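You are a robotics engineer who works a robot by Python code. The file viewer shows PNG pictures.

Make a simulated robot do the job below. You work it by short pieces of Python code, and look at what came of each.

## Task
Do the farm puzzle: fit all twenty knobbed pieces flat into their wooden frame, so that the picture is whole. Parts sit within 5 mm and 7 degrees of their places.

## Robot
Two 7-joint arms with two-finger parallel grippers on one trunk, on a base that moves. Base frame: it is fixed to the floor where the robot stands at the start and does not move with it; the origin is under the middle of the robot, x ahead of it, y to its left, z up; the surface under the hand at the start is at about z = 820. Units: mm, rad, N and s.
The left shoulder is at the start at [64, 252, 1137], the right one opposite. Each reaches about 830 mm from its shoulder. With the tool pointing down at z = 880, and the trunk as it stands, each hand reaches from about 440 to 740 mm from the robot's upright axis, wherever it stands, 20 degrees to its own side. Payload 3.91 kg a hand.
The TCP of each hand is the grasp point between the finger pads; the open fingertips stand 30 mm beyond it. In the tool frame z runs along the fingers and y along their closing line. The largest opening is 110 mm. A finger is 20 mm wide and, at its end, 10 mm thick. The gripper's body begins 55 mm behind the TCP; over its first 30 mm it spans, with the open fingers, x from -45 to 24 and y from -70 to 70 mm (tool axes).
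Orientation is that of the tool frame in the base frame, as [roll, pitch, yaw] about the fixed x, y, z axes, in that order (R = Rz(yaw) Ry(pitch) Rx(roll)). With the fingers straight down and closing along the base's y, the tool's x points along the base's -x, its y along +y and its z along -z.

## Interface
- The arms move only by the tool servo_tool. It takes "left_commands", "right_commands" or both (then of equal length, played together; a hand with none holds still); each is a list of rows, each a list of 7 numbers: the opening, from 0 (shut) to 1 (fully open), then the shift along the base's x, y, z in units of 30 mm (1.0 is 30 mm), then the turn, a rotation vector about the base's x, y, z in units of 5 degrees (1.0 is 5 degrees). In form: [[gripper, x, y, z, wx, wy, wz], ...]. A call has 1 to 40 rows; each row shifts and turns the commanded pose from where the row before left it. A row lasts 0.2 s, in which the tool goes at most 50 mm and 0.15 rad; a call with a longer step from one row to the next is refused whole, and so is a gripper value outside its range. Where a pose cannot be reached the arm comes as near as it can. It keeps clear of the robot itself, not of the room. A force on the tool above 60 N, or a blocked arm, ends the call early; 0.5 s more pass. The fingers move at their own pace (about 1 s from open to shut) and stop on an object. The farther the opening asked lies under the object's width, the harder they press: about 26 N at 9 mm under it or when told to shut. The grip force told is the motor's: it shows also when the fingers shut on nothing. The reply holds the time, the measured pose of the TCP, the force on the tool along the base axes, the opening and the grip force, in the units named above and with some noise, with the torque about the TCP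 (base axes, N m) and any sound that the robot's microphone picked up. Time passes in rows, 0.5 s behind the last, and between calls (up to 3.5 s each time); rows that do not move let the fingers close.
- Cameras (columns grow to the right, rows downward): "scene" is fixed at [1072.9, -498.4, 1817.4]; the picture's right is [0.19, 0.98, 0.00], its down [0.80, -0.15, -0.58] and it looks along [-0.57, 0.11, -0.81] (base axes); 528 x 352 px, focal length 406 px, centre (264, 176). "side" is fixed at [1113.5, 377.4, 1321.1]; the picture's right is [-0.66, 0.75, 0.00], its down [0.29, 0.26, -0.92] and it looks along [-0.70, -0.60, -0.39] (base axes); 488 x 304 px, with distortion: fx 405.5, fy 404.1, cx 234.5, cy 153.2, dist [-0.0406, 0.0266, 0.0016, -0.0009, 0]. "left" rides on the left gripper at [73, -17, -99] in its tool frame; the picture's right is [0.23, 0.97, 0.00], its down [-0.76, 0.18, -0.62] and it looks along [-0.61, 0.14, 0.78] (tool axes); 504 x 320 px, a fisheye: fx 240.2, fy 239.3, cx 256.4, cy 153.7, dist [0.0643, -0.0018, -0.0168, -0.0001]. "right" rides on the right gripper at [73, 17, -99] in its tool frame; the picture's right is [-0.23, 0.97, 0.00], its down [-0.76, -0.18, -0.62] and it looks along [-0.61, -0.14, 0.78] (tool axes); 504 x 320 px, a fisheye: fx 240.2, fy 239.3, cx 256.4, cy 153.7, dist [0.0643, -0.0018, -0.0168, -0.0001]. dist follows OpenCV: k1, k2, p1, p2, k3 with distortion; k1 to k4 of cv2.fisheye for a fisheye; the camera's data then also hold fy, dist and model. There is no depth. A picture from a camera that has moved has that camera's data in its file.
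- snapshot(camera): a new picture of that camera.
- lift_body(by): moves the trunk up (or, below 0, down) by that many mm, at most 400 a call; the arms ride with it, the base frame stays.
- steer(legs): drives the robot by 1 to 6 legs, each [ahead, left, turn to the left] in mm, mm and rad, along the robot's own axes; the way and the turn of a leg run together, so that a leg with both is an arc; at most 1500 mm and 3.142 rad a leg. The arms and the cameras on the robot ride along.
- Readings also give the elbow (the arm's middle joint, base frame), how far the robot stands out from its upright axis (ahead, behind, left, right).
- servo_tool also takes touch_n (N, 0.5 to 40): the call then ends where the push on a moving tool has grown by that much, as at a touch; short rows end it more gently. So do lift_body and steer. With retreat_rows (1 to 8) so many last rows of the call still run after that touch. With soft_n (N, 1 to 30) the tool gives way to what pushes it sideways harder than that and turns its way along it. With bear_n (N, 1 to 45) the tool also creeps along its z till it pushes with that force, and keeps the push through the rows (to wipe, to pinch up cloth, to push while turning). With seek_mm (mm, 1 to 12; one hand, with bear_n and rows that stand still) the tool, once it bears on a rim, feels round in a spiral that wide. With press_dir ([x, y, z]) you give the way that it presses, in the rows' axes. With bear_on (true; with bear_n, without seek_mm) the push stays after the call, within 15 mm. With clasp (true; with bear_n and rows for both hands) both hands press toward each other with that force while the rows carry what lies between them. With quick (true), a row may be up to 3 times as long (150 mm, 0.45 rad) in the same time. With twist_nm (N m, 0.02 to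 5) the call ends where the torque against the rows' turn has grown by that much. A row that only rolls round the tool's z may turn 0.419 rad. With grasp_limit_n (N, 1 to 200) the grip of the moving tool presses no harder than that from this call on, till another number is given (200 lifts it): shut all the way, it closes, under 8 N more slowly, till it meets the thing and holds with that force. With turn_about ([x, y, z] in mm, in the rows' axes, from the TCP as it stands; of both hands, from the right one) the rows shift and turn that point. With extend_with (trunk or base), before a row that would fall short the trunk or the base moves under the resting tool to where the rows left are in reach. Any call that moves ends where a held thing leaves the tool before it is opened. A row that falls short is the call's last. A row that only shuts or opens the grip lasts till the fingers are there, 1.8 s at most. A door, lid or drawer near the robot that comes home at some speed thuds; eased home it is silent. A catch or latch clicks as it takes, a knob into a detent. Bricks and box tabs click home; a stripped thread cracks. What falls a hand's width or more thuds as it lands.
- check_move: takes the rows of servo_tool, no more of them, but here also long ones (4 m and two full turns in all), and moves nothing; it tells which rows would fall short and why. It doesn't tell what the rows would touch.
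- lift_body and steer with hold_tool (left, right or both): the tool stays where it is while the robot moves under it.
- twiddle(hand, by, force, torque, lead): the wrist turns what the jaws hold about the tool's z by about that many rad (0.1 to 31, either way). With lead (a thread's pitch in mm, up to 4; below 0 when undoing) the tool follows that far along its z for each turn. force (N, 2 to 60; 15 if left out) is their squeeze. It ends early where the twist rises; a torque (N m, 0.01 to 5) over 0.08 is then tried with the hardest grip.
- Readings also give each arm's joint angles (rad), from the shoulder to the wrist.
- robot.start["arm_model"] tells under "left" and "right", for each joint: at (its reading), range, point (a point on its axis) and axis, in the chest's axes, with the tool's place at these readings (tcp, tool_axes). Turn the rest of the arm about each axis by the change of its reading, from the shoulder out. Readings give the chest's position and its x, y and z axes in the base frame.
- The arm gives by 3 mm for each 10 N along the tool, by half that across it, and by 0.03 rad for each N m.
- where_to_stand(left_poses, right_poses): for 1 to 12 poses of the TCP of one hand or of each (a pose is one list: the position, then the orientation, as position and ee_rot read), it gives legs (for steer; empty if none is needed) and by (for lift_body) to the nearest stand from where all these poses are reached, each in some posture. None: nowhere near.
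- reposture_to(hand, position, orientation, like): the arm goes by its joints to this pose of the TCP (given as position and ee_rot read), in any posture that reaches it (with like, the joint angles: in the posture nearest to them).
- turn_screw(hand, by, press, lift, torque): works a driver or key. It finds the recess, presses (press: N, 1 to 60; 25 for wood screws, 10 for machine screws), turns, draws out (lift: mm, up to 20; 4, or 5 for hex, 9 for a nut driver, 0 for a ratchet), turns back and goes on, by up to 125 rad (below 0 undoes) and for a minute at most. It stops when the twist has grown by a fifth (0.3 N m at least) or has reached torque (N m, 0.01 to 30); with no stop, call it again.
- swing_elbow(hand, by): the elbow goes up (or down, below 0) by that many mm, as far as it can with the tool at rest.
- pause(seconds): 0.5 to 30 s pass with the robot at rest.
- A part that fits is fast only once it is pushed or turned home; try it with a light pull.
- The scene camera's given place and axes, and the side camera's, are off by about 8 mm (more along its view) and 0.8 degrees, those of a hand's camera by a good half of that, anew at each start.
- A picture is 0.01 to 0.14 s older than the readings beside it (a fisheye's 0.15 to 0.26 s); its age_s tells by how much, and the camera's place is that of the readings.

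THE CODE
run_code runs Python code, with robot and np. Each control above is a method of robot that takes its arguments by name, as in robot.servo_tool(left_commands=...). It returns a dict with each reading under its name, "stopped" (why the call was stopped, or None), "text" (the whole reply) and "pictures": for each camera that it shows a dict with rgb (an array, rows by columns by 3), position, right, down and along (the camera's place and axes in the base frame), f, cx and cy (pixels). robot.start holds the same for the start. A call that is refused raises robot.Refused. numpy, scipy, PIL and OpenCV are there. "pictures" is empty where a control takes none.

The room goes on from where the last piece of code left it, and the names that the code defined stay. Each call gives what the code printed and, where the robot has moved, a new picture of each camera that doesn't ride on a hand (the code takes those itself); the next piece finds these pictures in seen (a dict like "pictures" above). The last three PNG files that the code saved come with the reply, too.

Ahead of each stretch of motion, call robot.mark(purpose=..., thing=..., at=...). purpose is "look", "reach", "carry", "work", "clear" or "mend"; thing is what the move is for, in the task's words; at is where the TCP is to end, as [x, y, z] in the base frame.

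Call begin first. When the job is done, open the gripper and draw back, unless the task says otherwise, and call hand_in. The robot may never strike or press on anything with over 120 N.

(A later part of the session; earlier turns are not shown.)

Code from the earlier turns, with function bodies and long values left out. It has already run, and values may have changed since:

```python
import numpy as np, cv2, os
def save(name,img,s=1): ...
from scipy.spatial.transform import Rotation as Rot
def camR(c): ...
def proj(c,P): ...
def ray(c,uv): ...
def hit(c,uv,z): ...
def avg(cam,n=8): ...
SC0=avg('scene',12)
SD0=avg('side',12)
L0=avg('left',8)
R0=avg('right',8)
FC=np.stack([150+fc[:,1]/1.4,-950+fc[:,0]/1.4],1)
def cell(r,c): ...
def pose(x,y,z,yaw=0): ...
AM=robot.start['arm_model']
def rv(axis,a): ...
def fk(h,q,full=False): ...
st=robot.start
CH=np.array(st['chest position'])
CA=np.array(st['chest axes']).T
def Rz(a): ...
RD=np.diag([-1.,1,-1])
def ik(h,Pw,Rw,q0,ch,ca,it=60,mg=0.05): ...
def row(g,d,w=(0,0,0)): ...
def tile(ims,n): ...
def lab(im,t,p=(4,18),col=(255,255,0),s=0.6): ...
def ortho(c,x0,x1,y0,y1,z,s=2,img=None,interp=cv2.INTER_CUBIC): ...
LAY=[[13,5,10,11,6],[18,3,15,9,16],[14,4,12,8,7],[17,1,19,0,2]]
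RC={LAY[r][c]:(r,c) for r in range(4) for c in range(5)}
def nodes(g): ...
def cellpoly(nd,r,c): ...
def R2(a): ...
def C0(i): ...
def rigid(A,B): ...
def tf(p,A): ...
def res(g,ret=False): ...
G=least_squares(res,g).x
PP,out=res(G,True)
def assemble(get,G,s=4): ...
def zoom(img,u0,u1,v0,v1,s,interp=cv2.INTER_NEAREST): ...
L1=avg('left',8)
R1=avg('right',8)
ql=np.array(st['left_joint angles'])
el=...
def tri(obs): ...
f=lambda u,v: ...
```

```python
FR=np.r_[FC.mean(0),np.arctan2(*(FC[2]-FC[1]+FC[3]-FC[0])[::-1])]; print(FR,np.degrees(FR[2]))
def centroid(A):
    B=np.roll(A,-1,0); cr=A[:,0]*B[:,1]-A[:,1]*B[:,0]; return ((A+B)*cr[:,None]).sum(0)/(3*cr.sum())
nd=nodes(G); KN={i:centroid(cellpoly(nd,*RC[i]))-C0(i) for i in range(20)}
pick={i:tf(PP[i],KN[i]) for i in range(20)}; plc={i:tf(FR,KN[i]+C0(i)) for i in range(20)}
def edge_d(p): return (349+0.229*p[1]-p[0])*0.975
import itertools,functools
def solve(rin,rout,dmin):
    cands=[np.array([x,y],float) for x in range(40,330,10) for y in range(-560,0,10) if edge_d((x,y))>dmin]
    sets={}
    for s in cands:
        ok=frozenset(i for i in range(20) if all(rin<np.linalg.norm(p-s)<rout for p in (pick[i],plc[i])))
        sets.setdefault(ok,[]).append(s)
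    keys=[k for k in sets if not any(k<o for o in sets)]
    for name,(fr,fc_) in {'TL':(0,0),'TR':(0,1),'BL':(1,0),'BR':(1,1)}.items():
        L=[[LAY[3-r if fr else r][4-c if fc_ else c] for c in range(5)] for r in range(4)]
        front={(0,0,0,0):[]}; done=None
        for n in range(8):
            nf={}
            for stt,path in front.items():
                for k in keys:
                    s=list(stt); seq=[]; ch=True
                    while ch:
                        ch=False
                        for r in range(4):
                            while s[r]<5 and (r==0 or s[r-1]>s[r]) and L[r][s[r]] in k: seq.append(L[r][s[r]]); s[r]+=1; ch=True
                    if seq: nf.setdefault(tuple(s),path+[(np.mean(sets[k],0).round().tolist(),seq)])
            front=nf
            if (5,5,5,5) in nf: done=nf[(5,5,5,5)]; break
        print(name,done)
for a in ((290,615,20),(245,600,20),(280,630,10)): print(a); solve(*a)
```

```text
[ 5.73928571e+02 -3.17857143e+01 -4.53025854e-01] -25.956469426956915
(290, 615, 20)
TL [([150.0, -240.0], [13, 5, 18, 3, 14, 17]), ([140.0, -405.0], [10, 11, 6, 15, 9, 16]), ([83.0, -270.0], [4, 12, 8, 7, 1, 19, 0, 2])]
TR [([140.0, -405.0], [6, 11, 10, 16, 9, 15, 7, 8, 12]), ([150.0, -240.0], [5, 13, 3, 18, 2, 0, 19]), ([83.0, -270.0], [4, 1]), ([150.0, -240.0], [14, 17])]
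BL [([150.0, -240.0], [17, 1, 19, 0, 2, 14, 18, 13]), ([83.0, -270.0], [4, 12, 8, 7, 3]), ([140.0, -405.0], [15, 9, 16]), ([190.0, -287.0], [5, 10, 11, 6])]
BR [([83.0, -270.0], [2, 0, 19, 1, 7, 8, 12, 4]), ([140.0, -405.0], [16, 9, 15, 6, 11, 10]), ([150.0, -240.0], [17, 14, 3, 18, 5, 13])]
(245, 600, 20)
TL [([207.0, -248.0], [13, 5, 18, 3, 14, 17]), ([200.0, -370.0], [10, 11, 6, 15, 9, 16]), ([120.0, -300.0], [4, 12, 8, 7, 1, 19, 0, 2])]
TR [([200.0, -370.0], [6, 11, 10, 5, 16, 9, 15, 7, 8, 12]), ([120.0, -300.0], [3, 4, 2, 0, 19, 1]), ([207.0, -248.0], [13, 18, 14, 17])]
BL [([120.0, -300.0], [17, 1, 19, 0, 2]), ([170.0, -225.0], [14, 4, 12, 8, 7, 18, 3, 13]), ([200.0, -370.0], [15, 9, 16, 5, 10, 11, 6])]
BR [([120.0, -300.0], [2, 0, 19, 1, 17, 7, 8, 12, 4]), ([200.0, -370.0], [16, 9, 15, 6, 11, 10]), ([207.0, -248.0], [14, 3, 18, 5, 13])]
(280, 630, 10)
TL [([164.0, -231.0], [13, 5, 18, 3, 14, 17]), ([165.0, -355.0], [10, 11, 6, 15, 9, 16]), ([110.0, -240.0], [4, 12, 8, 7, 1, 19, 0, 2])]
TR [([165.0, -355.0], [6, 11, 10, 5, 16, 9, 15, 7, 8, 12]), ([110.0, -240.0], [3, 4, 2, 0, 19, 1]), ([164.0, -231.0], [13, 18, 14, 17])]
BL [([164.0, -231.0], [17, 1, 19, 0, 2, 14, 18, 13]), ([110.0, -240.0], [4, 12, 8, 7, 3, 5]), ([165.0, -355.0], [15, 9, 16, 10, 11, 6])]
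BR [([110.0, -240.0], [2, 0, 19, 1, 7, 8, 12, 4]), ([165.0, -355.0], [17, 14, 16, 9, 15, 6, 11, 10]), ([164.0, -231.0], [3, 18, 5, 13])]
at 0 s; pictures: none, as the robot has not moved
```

```python
LOG=[]; CUR={}
def upd(r,tag=''):
    global CUR
    CUR=r; LOG.append((tag,{k:v for k,v in r.items() if k not in('pictures',)})); return r
def leg_to(x,y,h):
    x0,y0,h0=(CUR or st)['robot x, y, heading']; th=h-h0; d=R2(-h0)@np.array([x-x0,y-y0])
    k=1 if abs(th)<1e-4 else np.sin(th/2)/(th/2); a=R2(-th/2)@d/k; return [float(a[0]),float(a[1]),float(th)]
def stand(s,h): return (*(np.array(s)-R2(h)@np.array([64,252])),h)
SA=stand((165,-232),np.radians(-30)); print(SA,leg_to(*SA))
robot.mark(purpose='reach',thing='sun piece on the tray',at=[263,-655,1095])
r=upd(robot.steer(legs=[leg_to(*SA)]),'steerA'); print(r['text'])
L2=avg('left',10); R2c=avg('right',10)
save('a.png',np.vstack([L2['rgb'],R2c['rgb']]),2)
save('b.png',ortho(L2,180,720,-950,-320,825,2))
```

```text
(np.float64(-16.425625842204056), np.float64(-418.23840175367854), np.float64(-0.5235987755982988)) [93.14690450662258, -414.6007571938341, -0.5245987755982988]
clock: 6.4
left_position: [351.5, -351.6, 1095.2]
left_ee_rot: [-3.141, 0.0, 2.891]
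left_ft_force: [-0.7, 0.5, 0.2]
left_wrist_torque: [0.0, 0.0, 0.0]
left_opening: 109.9
left_grip_force: 0.0
left_joint angles: [2.215, 0.019, -1.286, 1.74, -1.342, 1.819, -1.368]
left_elbow: [456.6, -72.4, 1202.3]
right_position: [239.1, -646.1, 1145.1]
right_ee_rot: [3.141, 0.002, 2.892]
right_ft_force: [-0.4, -0.2, 0.3]
right_wrist_torque: [0.0, -0.01, 0.01]
right_opening: 110.1
right_grip_force: 0.1
right_joint angles: [0.583, 1.986, 0.344, 2.176, -0.965, 1.686, -2.45]
right_elbow: [-43.1, -749.6, 1282.0]
trunk travel left (down, up): [-400.0, 114.0]
robot x, y, heading: [21.5, -195.8, -0.254]
stands out: [454.0, 291.0, 314.0, 632.0]
chest position: [63.3, -208.7, 1145.3]
chest axes: [[0.8649, -0.2208, -0.4508], [0.2473, 0.9689, 0.0], [0.4368, -0.1115, 0.8926]]
stops so far: 1
stopped in leg 1: the robot was blocked (the scanner: something stands in the base's way); the commanded pose is now the measured one
at 6 s; pictures: scene, side, a.png, b.png
```

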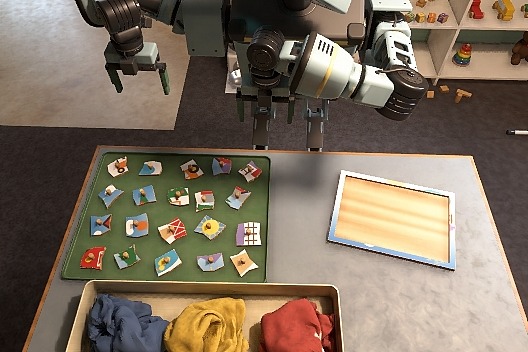

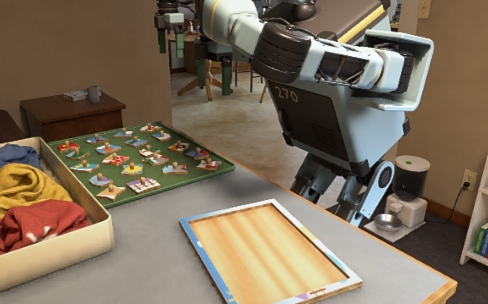

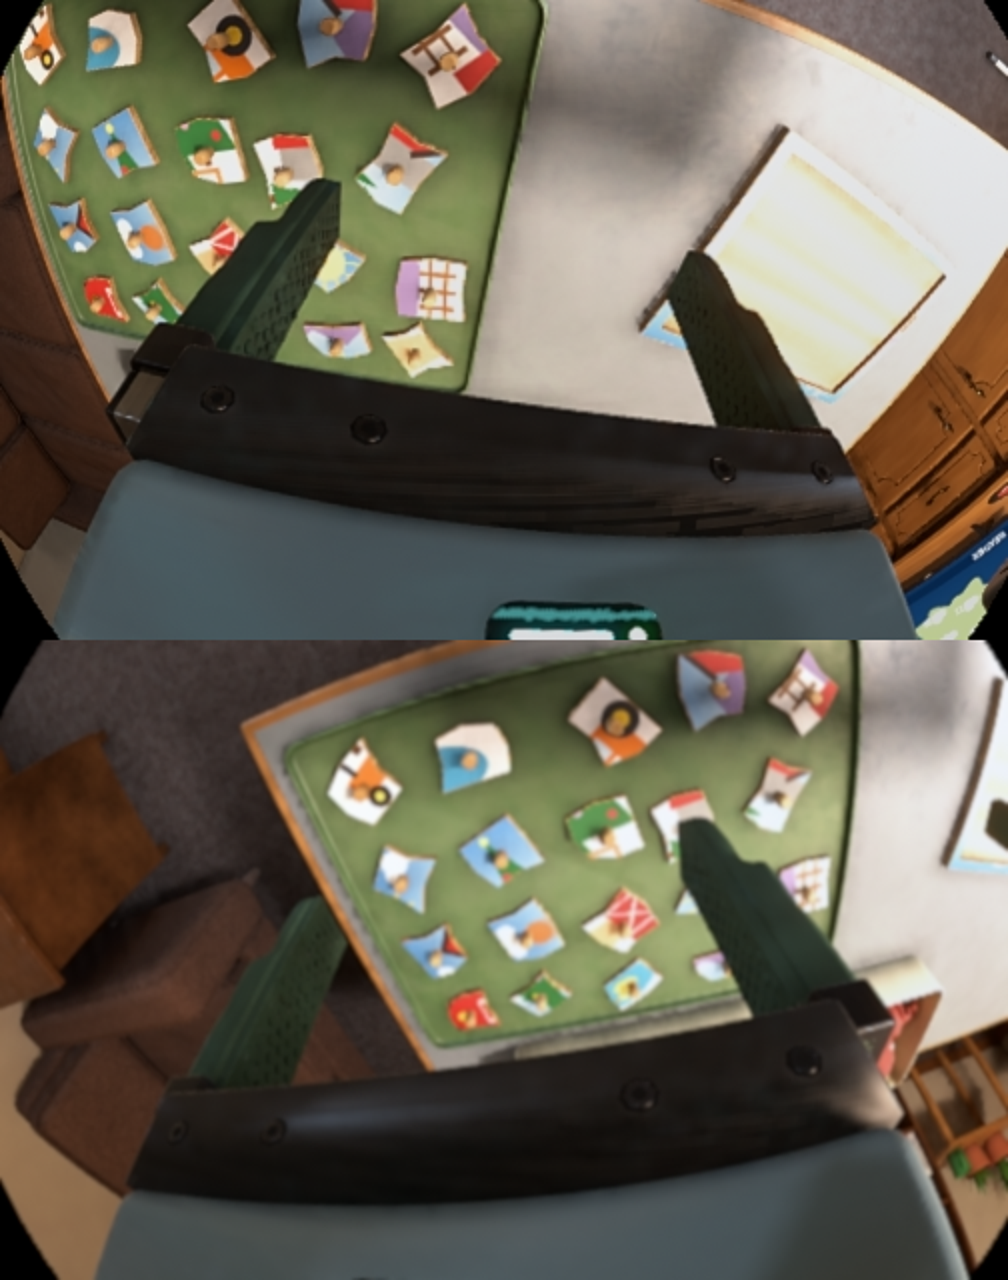

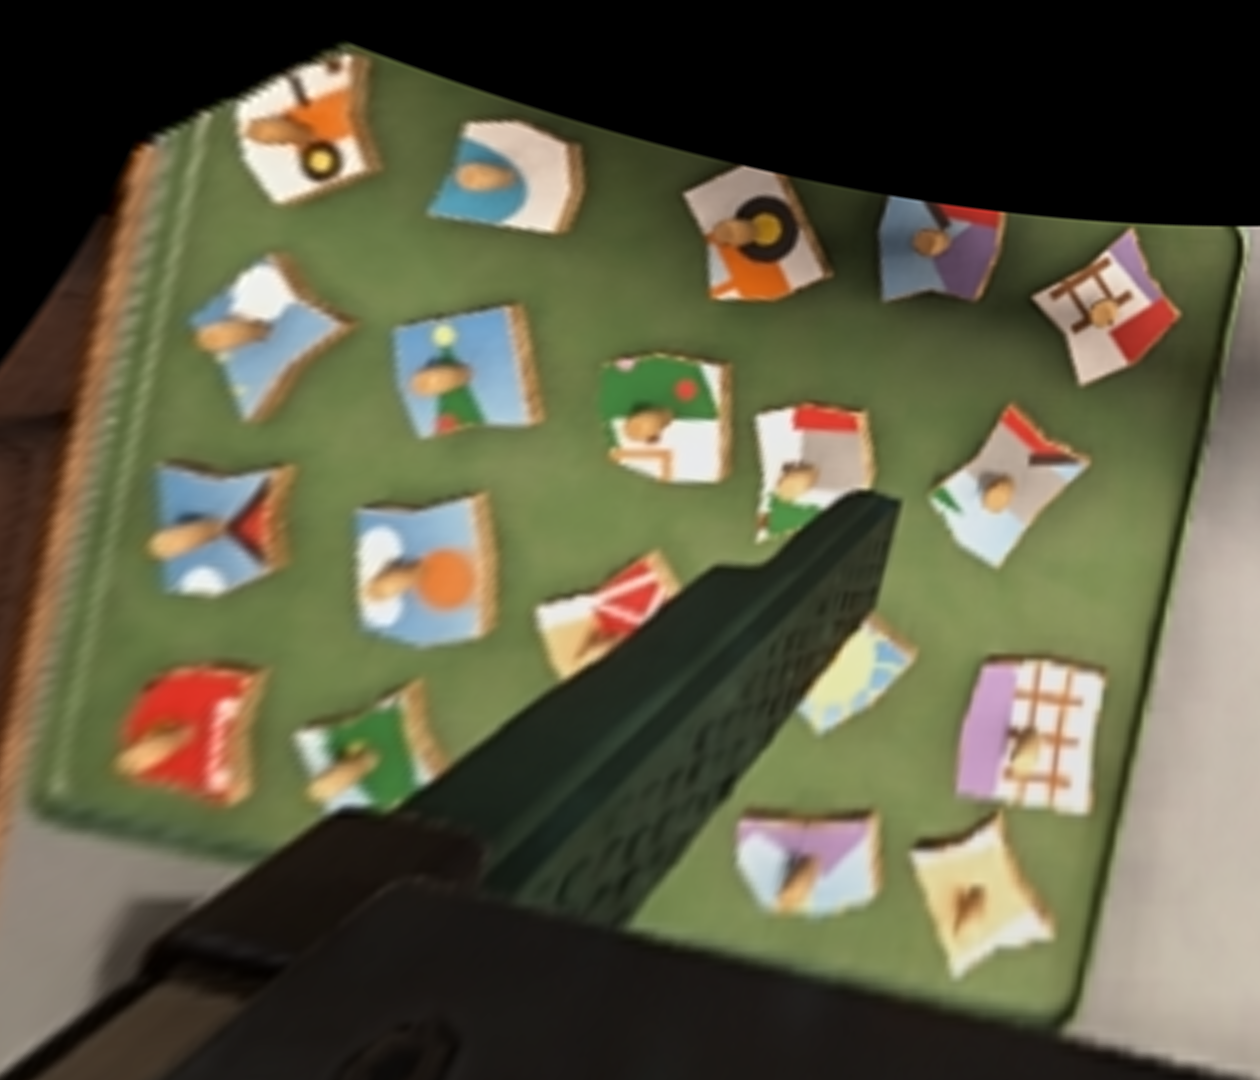

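```python
def after_legs(legs):
    x,y,h=CUR['robot x, y, heading']; p=np.array([x,y])
    for a,l,th in legs:
        k=1 if abs(th)<1e-4 else np.sin(th/2)/(th/2); p=p+R2(h+th/2)@np.array([a,l])*k; h+=th
    return p,h
for y in (0,-300,-600):
  for dn in (350,400,450,500,550,650,800):
    x=349+0.229*y+dn/0.975
    r=robot.where_to_stand(left_poses=[pose(x,y,900,-0.2)])
    if r['legs'] is None: print(y,dn,None); continue
    p,h=after_legs(r['legs']); print(y,dn,p.round(),round(np.degrees(h)),r['by'],'edge',round(edge_d(p)))
save('a.png',np.hstack([zoom(L0['rgb'],270,400,0,90,6,cv2.INTER_CUBIC)**0.6*255**0.4,zoom(seen['scene']['rgb'],220,350,80,170,6,cv2.INTER_CUBIC)**0.6*255**0.4]))
```

```text
0 350 [ -32. -104.] -45 -100.0 edge 348
0 400 [-13. -32.] -75 0.0 edge 346
0 450 [ 24. 113.] -75 -100.0 edge 342
0 500 [ 24. 113.] -75 -100.0 edge 342
0 550 [538. 600.] -105 0.0 edge -50
0 650 [611. 581.] -105 0.0 edge -125
0 800 [901. 506.] -75 0.0 edge -425
-300 350 [ -70. -250.] -45 -100.0 edge 353
-300 400 [ -51. -177.] -75 0.0 edge 351
-300 450 [ -51. -177.] -75 -100.0 edge 351
-300 500 [ -51. -177.] -75 -100.0 edge 351
-300 550 None
-300 650 None
-300 800 None
-600 350 [ -70. -250.] -75 -100.0 edge 353
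-600 400 [-108. -395.] -75 0.0 edge 357
-600 450 [  304. -1199.] -15 0.0 edge -223
-600 500 [  304. -1199.] -15 0.0 edge -223
-600 550 [  304. -1199.] -15 0.0 edge -223
-600 650 [  449. -1237.] -15 0.0 edge -373
-600 800 [  739. -1312.] -15 0.0 edge -673
at 6 s; pictures: scene, side, a.png
```

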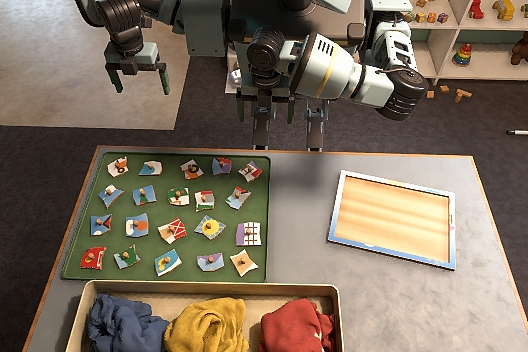

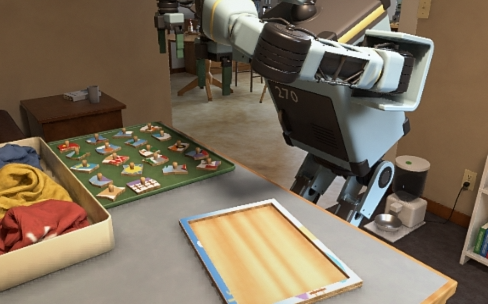

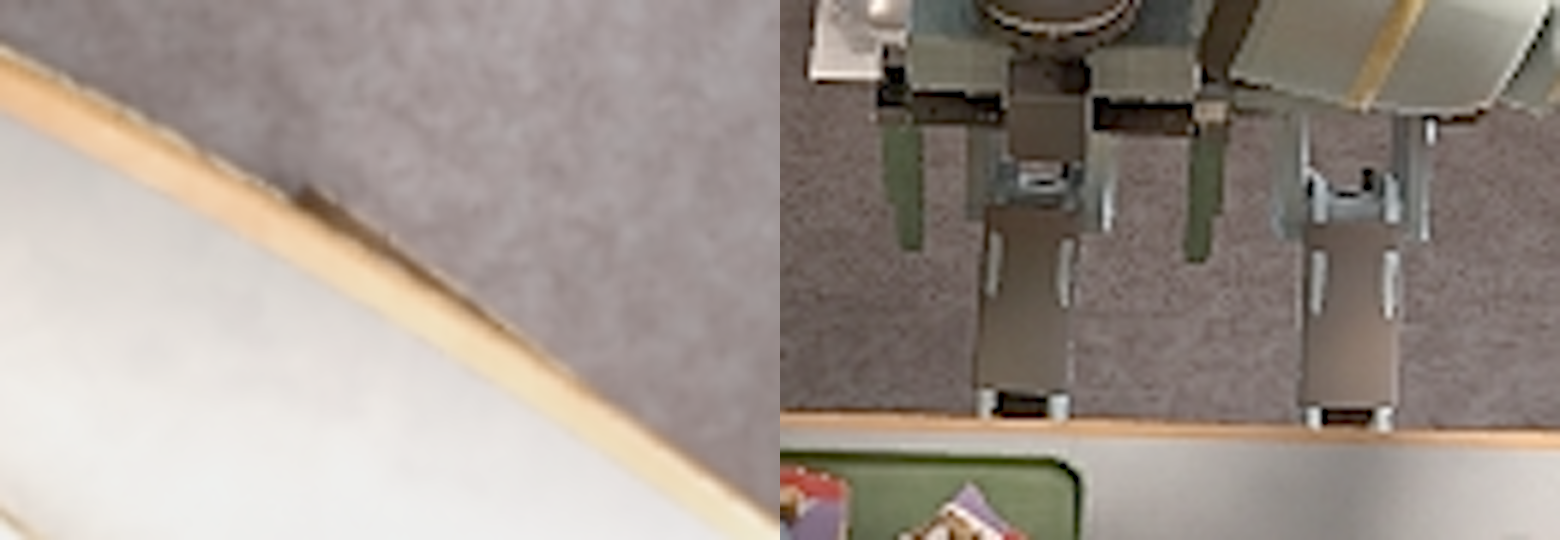

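```python
def path_legs(legs,n=20):
    x,y,h=CUR['robot x, y, heading']; p=np.array([x,y]); out=[]
    for a,l,th in legs:
        for k in range(n):
            p=p+R2(h+th/n/2)@np.array([a,l])/n; h+=th/n; out.append((*p,h))
    return np.array(out)
def leg_between(A,B):
    th=B[2]-A[2]; d=R2(-A[2])@(np.array(B[:2])-np.array(A[:2]))
    k=1 if abs(th)<1e-4 else np.sin(th/2)/(th/2); a=R2(-th/2)@d/k; return [float(a[0]),float(a[1]),float(th)]
SA=stand((165,-232),np.radians(-41)); now=CUR['robot x, y, heading']
mid=(-20,-235,np.radians(-22))
legs=[leg_between(now,mid),leg_between(mid,SA)]; pth=path_legs(legs); print(np.round(legs,2),[round(edge_d(p)) for p in pth[::3]],pth[-1])
robot.mark(purpose='reach',thing='sun piece on the tray',at=[180,-670,1095])
r=upd(robot.steer(legs=legs),'steerA2'); print(r['text'])
L3=avg('left',10); R3=avg('right',10)
save('a.png',np.vstack([L3['rgb'],R3['rgb']]),2)
save('b.png',ortho(L3,180,720,-950,-320,825,2))
```

```text
[[-2.713e+01 -5.027e+01 -1.300e-01]
 [ 5.169e+01 -1.394e+02 -3.300e-01]] [277, 281, 286, 291, 296, 300, 306, 305, 302, 300, 299, 299, 300, 303] [ -48.6286894  -380.20076859   -0.71558499]
clock: 9.4
left_position: [176.1, -671.3, 1095.4]
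left_ee_rot: [3.141, 0.0, 2.426]
left_ft_force: [-0.8, -0.6, 1.0]
left_wrist_torque: [0.01, 0.02, 0.01]
left_opening: 109.9
left_grip_force: 0.1
left_joint angles: [2.215, 0.021, -1.286, 1.74, -1.342, 1.819, -1.368]
left_elbow: [395.5, -466.1, 1202.5]
right_position: [-54.8, -883.7, 1145.1]
right_ee_rot: [-3.14, 0.001, 2.424]
right_ft_force: [-0.7, 0.4, 0.5]
right_wrist_torque: [-0.01, -0.02, 0.01]
right_opening: 110.1
right_grip_force: 0.1
right_joint angles: [0.583, 1.986, 0.344, 2.176, -0.965, 1.686, -2.45]
right_elbow: [-357.3, -853.4, 1283.7]
trunk travel left (down, up): [-400.0, 114.0]
robot x, y, heading: [-49.4, -382.2, -0.715]
stands out: [454.0, 291.0, 314.0, 633.0]
chest position: [-17.3, -414.1, 1145.6]
chest axes: [[0.674, -0.5852, -0.4508], [0.6557, 0.755, 0.0003], [0.3402, -0.2959, 0.8926]]
stops so far: 1
at 9 s; pictures: scene, side, a.png, b.png
```

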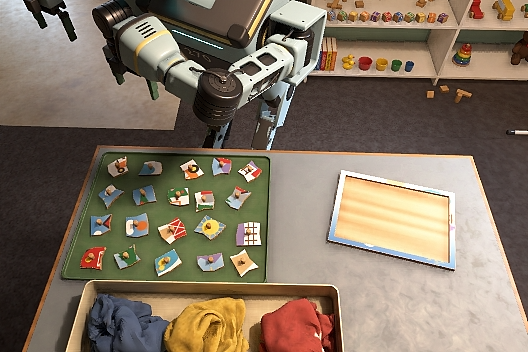

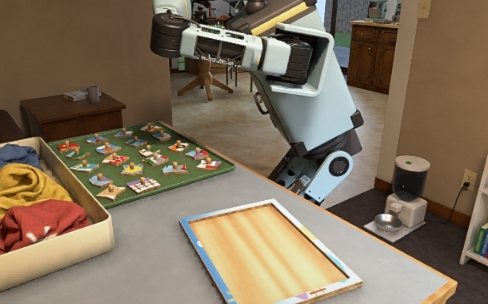

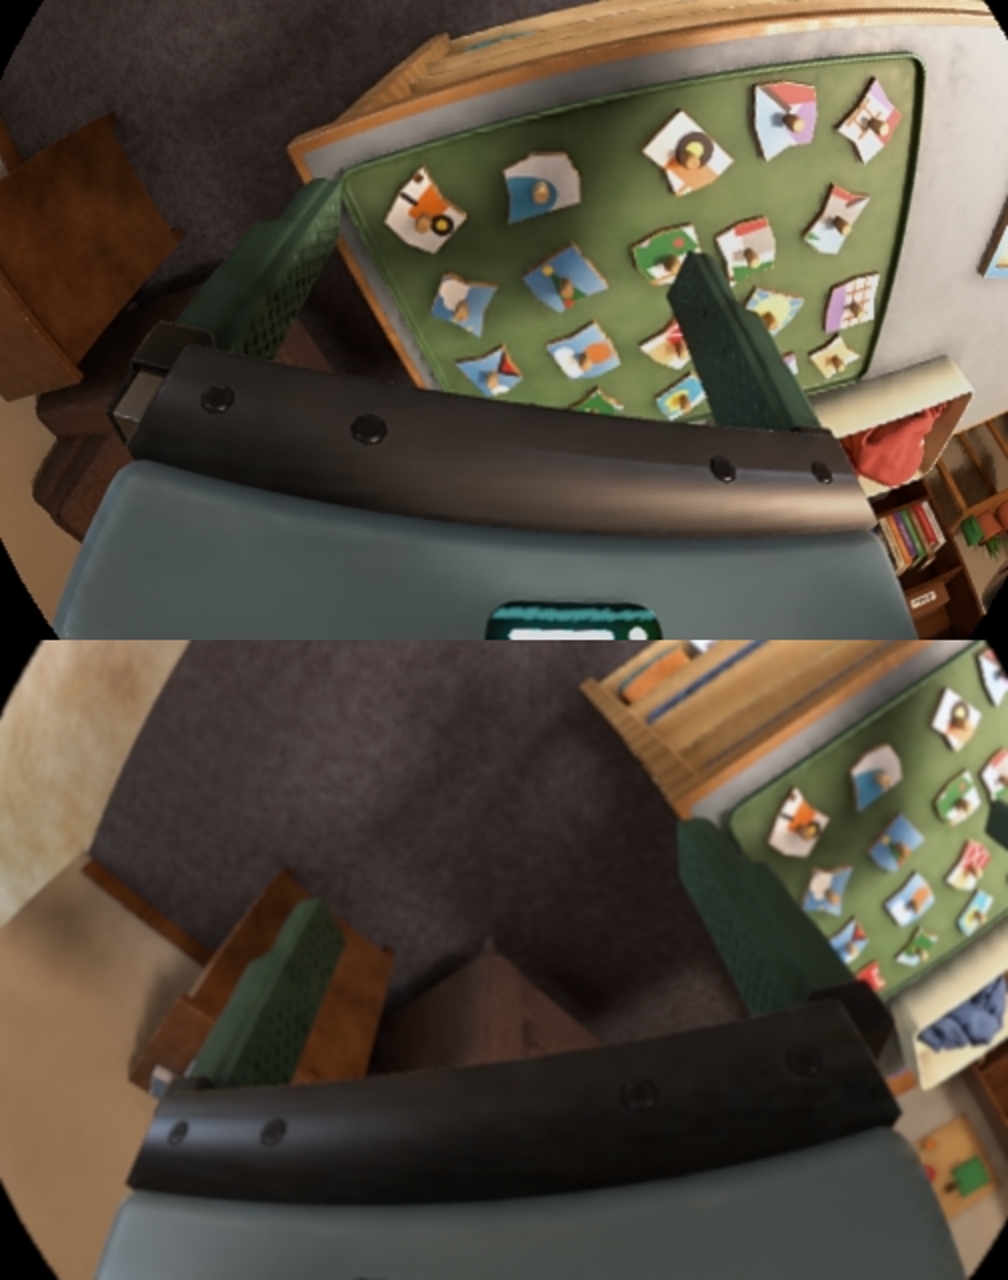

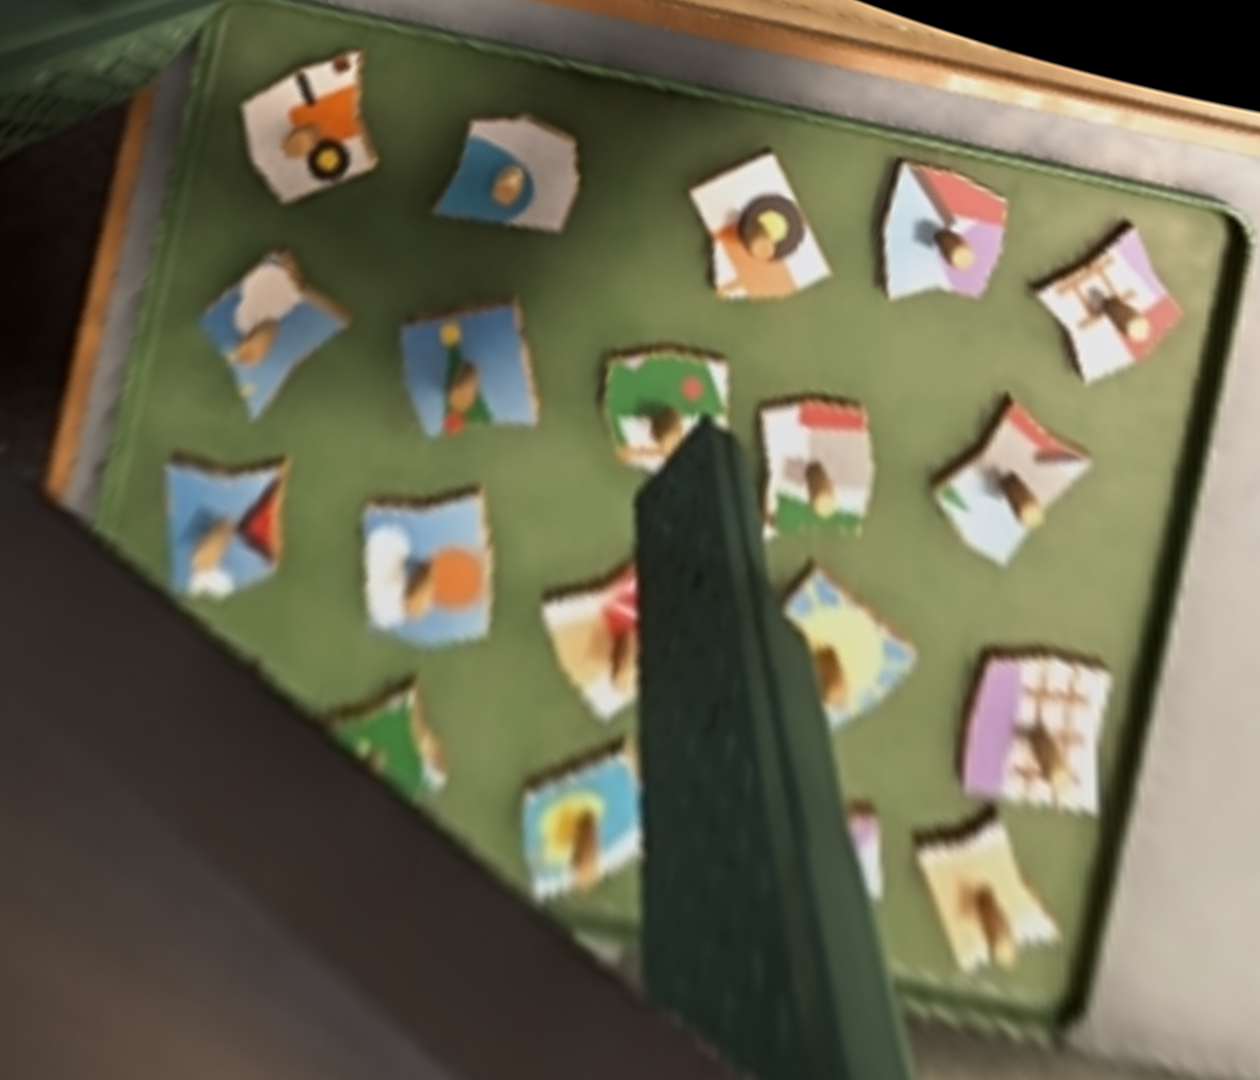

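```python
def chest_for(S):
    Rh=Rz(S[2]); return np.r_[S[0],S[1],0]+Rh@np.array([46.0,0,1145.6]),Rh@CA
SB=stand((155,-385),np.radians(-48)); SCs=stand((95,-260),np.radians(-41))
print(SB,edge_d(SB),SCs,edge_d(SCs))
ORD=[(SA,[13,5,18,3,14,17]),(SB,[10,11,6,15,9,16]),(SCs,[4,12,8,7,1,19,0,2])]
def wrap(a): return (a+np.pi)%(2*np.pi)-np.pi
for S,seq in ORD:
    ch,ca=chest_for(S)
    for i in seq:
        o=[]
        for p in (pick[i],plc[i]):
            q,e=ik('left',np.r_[p,868.],RD,ql,ch,ca,it=150); o.append((q,e))
        d=wrap(FR[2]-PP[i][2])
        print(i,'d %.0f'%np.degrees(d),'pick q',o[0][0].round(2),round(o[0][1]),'place q',o[1][0].round(2),round(o[1][1]))
q,e=ik('left',np.r_[pick[13],868.],Rz(0.3)@RD,ql,*chest_for(SA),it=150); print(q)
```

```text
(np.float64(-75.09685482727028), np.float64(-506.05964397187904), np.float64(-0.8377580409572782)) 300.5039664487672 (np.float64(-118.62828843986526), np.float64(-408.19903636074605), np.float64(-0.7155849933176751)) 364.796941385423
13 d -165 pick q [ 1.81  0.78 -1.49  1.68 -1.74  1.51 -1.53] 0 place q [ 1.74  1.61 -1.61  0.92 -1.35  1.31 -3.15] 0
5 d 114 pick q [ 1.89 -0.2  -1.56  0.73 -1.7   1.48 -1.5 ] 0 place q [ 1.72  1.7  -1.57  1.24 -1.43  1.28 -2.91] 0
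18 d -29 pick q [ 1.83  0.68 -1.46  1.22 -1.72  1.5  -1.89] 0 place q [ 1.78  1.78 -1.68  1.14 -1.37  1.27 -3.1 ] 0
3 d 77 pick q [ 1.81  0.76 -1.63  2.36 -1.84  1.54 -0.82] 0 place q [ 1.74  1.85 -1.63  1.43 -1.44  1.24 -2.87] 0
14 d 73 pick q [ 1.77  1.06 -1.45  1.79 -1.72  1.48 -1.7 ] 0 place q [ 1.83  1.93 -1.73  1.31 -1.4   1.25 -3.08] 0
17 d -49 pick q [ 1.88  0.3  -1.48  0.78 -1.71  1.49 -1.94] 0 place q [ 1.88  2.09 -1.77  1.44 -1.44  1.25 -3.11] 0
10 d 61 pick q [ 1.86  0.45 -1.51  1.29 -1.72  1.51 -1.47] 0 place q [ 1.92  1.86 -1.82  0.99 -1.34  1.29 -3.21] 0
11 d 62 pick q [ 1.82  0.76 -1.49  1.63 -1.73  1.51 -1.44] 0 place q [ 1.85  1.98 -1.75  1.34 -1.41  1.25 -2.97] 0
6 d 144 pick q [ 1.82  0.77 -1.55  1.96 -1.76  1.51 -1.11] 0 place q [ 1.79  2.02 -1.7   1.6  -1.47  1.22 -2.75] 0
15 d 73 pick q [ 1.88  0.32 -1.48  0.76 -1.71  1.49 -1.87] 0 place q [ 1.96  2.04 -1.82  1.2  -1.42  1.29 -3.17] 0
9 d -73 pick q [ 1.66  1.67 -1.51  2.38 -1.78  1.32 -1.57] 0 place q [ 1.89  2.13 -1.77  1.51 -1.46  1.24 -2.95] 0
16 d -49 pick q [ 1.84  0.65 -1.46  1.19 -1.71  1.5  -1.76] 0 place q [ 1.82  2.17 -1.74  1.74 -1.51  1.2  -2.75] 0
4 d -148 pick q [ 1.72  1.3  -1.52  2.37 -1.81  1.46 -1.34] 0 place q [ 1.78  1.8  -1.68  1.19 -1.38  1.26 -3.07] 0
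12 d -137 pick q [ 1.85  0.52 -1.48  1.18 -1.72  1.5  -1.77] 0 place q [ 1.75  1.87 -1.64  1.45 -1.44  1.24 -2.87] 0
8 d -111 pick q [ 1.81  0.85 -1.5   1.81 -1.74  1.51 -1.46] 0 place q [ 1.71  1.88 -1.6   1.67 -1.5   1.23 -2.66] 0
7 d 155 pick q [ 1.84  0.63 -1.52  1.67 -1.74  1.51 -1.39] 0 place q [ 1.68  1.89 -1.57  1.87 -1.56  1.22 -2.45] 0
1 d 162 pick q [ 1.87  0.33 -1.59  1.65 -1.74  1.51 -1.1 ] 0 place q [ 1.83  1.96 -1.73  1.34 -1.41  1.24 -3.07] 0
19 d -135 pick q [ 1.82  0.84 -1.42  1.05 -1.69  1.49 -2.22] 0 place q [ 1.78  2.02 -1.7   1.61 -1.47  1.21 -2.87] 0
0 d 132 pick q [ 1.88  0.   -1.58  1.18 -1.71  1.5  -1.24] 0 place q [ 1.73  2.03 -1.66  1.8  -1.52  1.19 -2.67] 0
2 d 38 pick q [ 1.83  0.7  -1.57  2.04 -1.78  1.52 -1.08] 0 place q [ 1.69  2.04 -1.63  2.   -1.58  1.17 -2.48] 0
[ 1.823669    0.78177403 -1.50413941  1.67871757 -1.73146063  1.50269838
 -1.22856007]
at 9 s; pictures: none, as the robot has not moved
```

```python
for c,t in ((L0,st),(L2,LOG[0][1]),(L3,LOG[1][1])):
    Rt=Rot.from_euler('xyz',t['left_ee_rot']).as_matrix(); print(c['position'],(Rt.T@(c['position']-np.array(t['left_position']))).round(2),(camR(c)@Rt).round(4).tolist())
from scipy.interpolate import CubicSpline, PchipInterpolator
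def tcp(r=None):
    r=r or CUR; Rt=Rot.from_euler('xyz',r['left_ee_rot']).as_matrix(); return np.array(r['left_position'],float),Rt
def yaw_of(Rt,near):
    M=Rt@RD.T; a=np.arctan2(M[1,0]-M[0,1],M[0,0]+M[1,1]); return near+wrap(a-near)
CMD=dict(p=tcp()[0],psi=yaw_of(tcp()[1],-0.7),g=1.0)
def plan(wps,vmax=46,wmax=0.14,ease=True,nmin=1):
    # wps: list of (x,y,z,psi) after the commanded pose; returns poses per row
    W=np.vstack([np.r_[CMD['p'],CMD['psi']],np.array(wps,float)])
    seg=np.maximum(np.linalg.norm(np.diff(W[:,:3],axis=0),axis=1)/vmax,np.abs(np.diff(W[:,3]))/wmax)+1e-6
    t=np.r_[0,np.cumsum(seg)]; f=PchipInterpolator(t,W) if len(W)>2 else (lambda u:W[0]+np.outer(u/t[-1],W[1]-W[0]))
    u=np.linspace(0,t[-1],800); D=f(u); ds=np.maximum(np.linalg.norm(np.diff(D[:,:3],axis=0),axis=1)/vmax,np.abs(np.diff(D[:,3]))/wmax); S=np.r_[0,np.cumsum(ds)]
    T=S[-1]; n=max(nmin,int(np.ceil(T+(1.6 if ease and T>0.5 else 0))))
    w=np.ones(n)
    if ease and n>=3:
        w[0]=0.5; w[-1]=0.3
        if n>=5: w[-2]=0.7
    while T/w.sum()>1: w=np.insert(w,len(w)//2,1)
    s=np.cumsum(w)/w.sum()*T
    return np.stack([np.interp(s,S,D[:,k]) for k in range(4)],1)
def rows_of(Pz,g,g_from=0):
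    prev=np.r_[CMD['p'],CMD['psi']]; rows=[]
    for k,p in enumerate(Pz):
        d=p-prev; prev=p; rows.append(row(g if k>=g_from else CMD['g'],d[:3],(0,0,d[3])))
    return rows
def run(Pz,g=None,g_from=0,tag='',check=True,**kw):
    g=CMD['g'] if g is None else g; rows=rows_of(Pz,g,g_from)
    if check:
        t=robot.check_move(left_commands=rows)['text']
        if not t.startswith('every row'): raise RuntimeError(t)
    r=upd(robot.servo_tool(left_commands=rows,**kw),tag)
    if r['stopped'] or 'short' in r['text']:
        P,Rt=tcp(); CMD.update(p=P,psi=yaw_of(Rt,Pz[-1][3]),g=g); print('NOTE',r['stopped'],r['text'].split('chest axes')[1].split('\n',1)[1:])
    else: CMD.update(p=Pz[-1][:3].copy(),psi=float(Pz[-1][3]),g=g)
    return r
def show(r=None):
    r=r or CUR; P,Rt=tcp(r); print('tcp',P,'psi %.4f'%yaw_of(Rt,CMD['psi']),'tilt',Rt[:2,2].round(4),'| cmd',CMD['p'].round(2),'%.4f'%CMD['psi'],'F',r['left_ft_force'],'open',r['left_opening'],r['left_grip_force'],'q',np.round(r['left_joint angles'],2))
def shot(tag,n=12):
    ps=[robot.snapshot(camera='left')['pictures']['left'] for _ in range(n)]
    c={k:v for k,v in ps[-1].items()}; c['raw']=[p['rgb'] for p in ps]
    b=np.array([p['rgb'].mean() for p in ps]); idx=np.argsort(b)[:max(1,n//2)]
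    c['rgb']=np.mean([ps[k]['rgb'].astype(np.float32) for k in idx],0); c['tcp']=tcp(); c['psi']=yaw_of(c['tcp'][1],CMD['psi']); c['open']=CUR['left_opening']; c['tag']=tag
    SHOTS[tag]=c; return c
SHOTS={}
p=pick[13]+[-3,-2]
Pz=plan([(*(CMD['p'][:2]*.25+p*.75),975,-0.716),(*p,905,-0.716)]); print(Pz.round(1))
robot.mark(purpose='reach',thing='sun piece',at=[float(p[0]),float(p[1]),905])
run(Pz,g=40/110,g_from=2,tag='hover13'); show()
c=shot('pre13'); save('a.png',c['rgb'],3)
```

```text
[ 287.2  -83.2 1194.8] [  72.63  -16.63 -100.04] [[0.2273, 0.9738, 0.0011], [-0.761, 0.1784, -0.6239], [-0.6077, 0.1411, 0.7816]]
[ 277.1 -348.7 1194.1] [ 72.8  -15.7  -98.89] [[0.2277, 0.9738, 0.0003], [-0.762, 0.1783, -0.6226], [-0.6062, 0.1416, 0.7826]]
[ 110.8 -635.8 1194.4] [ 72.57 -15.99 -99.01] [[0.2284, 0.9736, 0.0013], [-0.7602, 0.1791, -0.6245], [-0.6083, 0.1417, 0.781]]
[[ 1.9540e+02 -6.6400e+02  1.0897e+03 -7.0000e-01]
 [ 2.3350e+02 -6.4960e+02  1.0764e+03 -7.0000e-01]
 [ 2.7080e+02 -6.3540e+02  1.0610e+03 -7.0000e-01]
 [ 3.0750e+02 -6.2150e+02  1.0437e+03 -7.0000e-01]
 [ 3.4340e+02 -6.0790e+02  1.0248e+03 -7.0000e-01]
 [ 3.7860e+02 -5.9460e+02  1.0044e+03 -7.0000e-01]
 [ 4.1320e+02 -5.8150e+02  9.8290e+02 -7.0000e-01]
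 [ 4.4690e+02 -5.6870e+02  9.5970e+02 -7.0000e-01]
 [ 4.7830e+02 -5.5680e+02  9.3320e+02 -7.0000e-01]
 [ 4.9950e+02 -5.4880e+02  9.1360e+02 -7.0000e-01]
 [ 5.0840e+02 -5.4540e+02  9.0500e+02 -7.0000e-01]]
tcp [ 508.6 -544.8  904.6] psi -0.7156 tilt [-0.0025 -0.0013] | cmd [ 508.44 -545.39  905.  ] -0.7160 F [-0.5, 0.0, 0.6] open 40.6 0.0 q [ 1.93  0.8  -1.55  1.7  -1.65  1.52 -2.24]
at 12 s; pictures: scene, side, a.png
```

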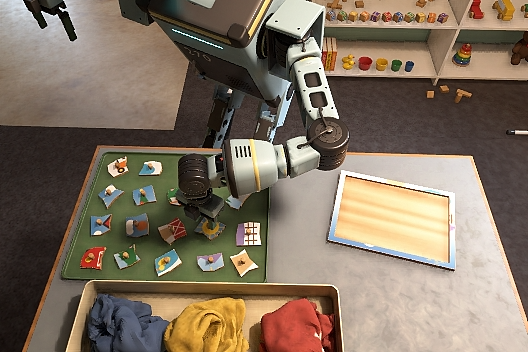

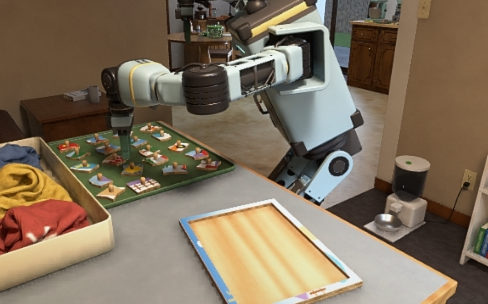

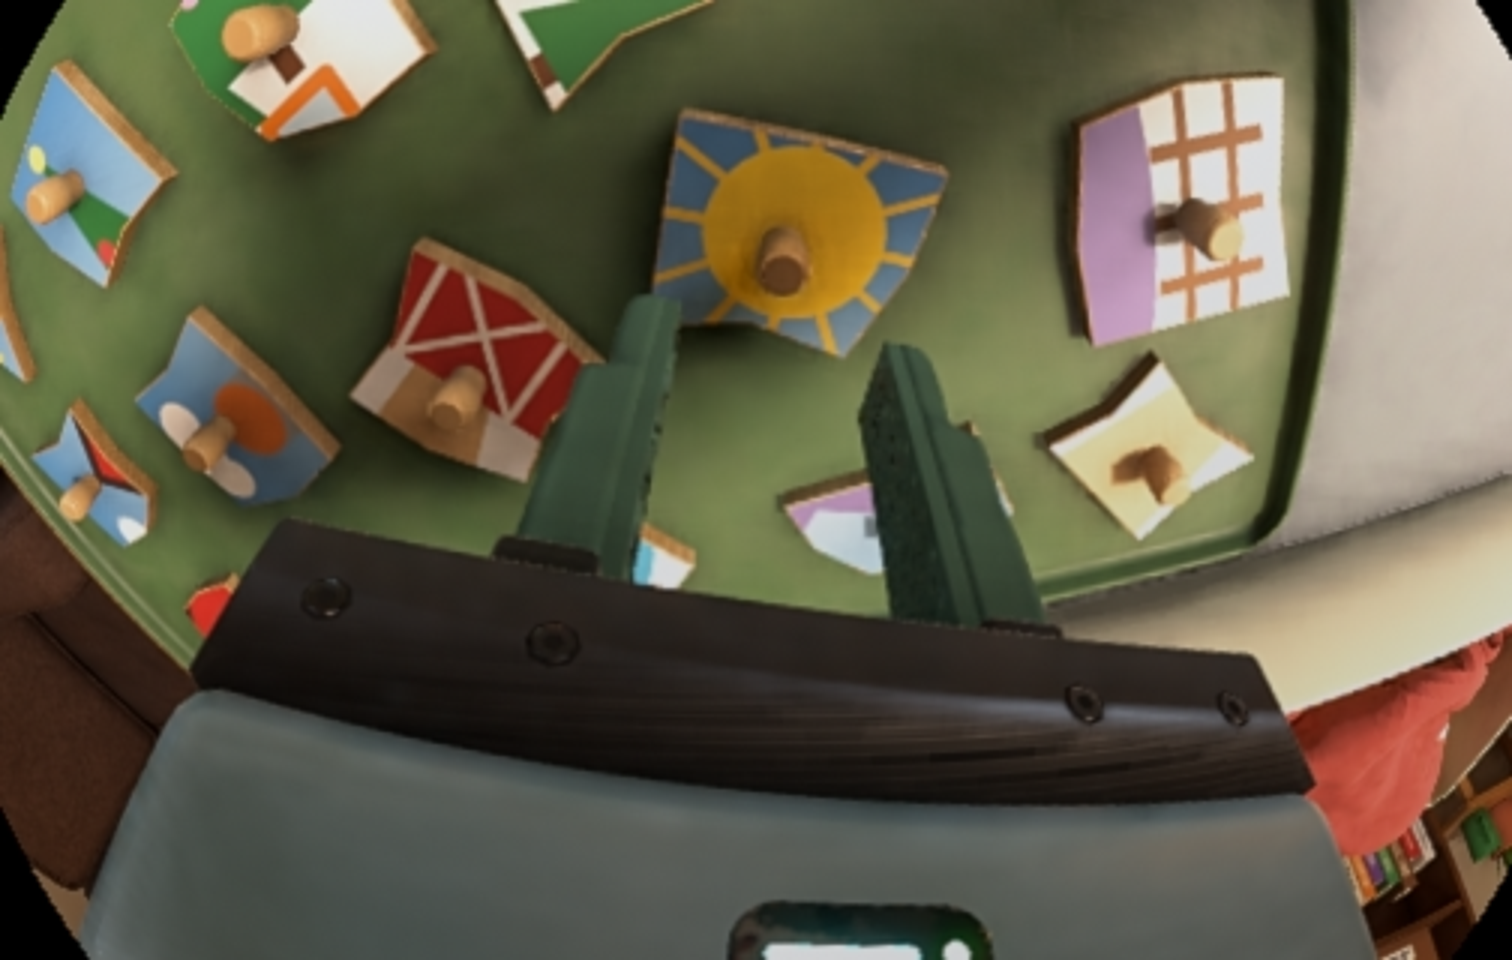

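```python
save('a.png',zoom(c['rgb'],205,330,25,130,12,cv2.INTER_LANCZOS4)**0.8*255**0.2)
save('b.png',zoom(c['rgb'],0,210,0,180,7,cv2.INTER_LANCZOS4)**0.8*255**0.2)
save('c.png',zoom(c['rgb'],335,445,15,190,7,cv2.INTER_LANCZOS4))
```

```text
at 12 s; pictures: a.png, b.png, c.png
```

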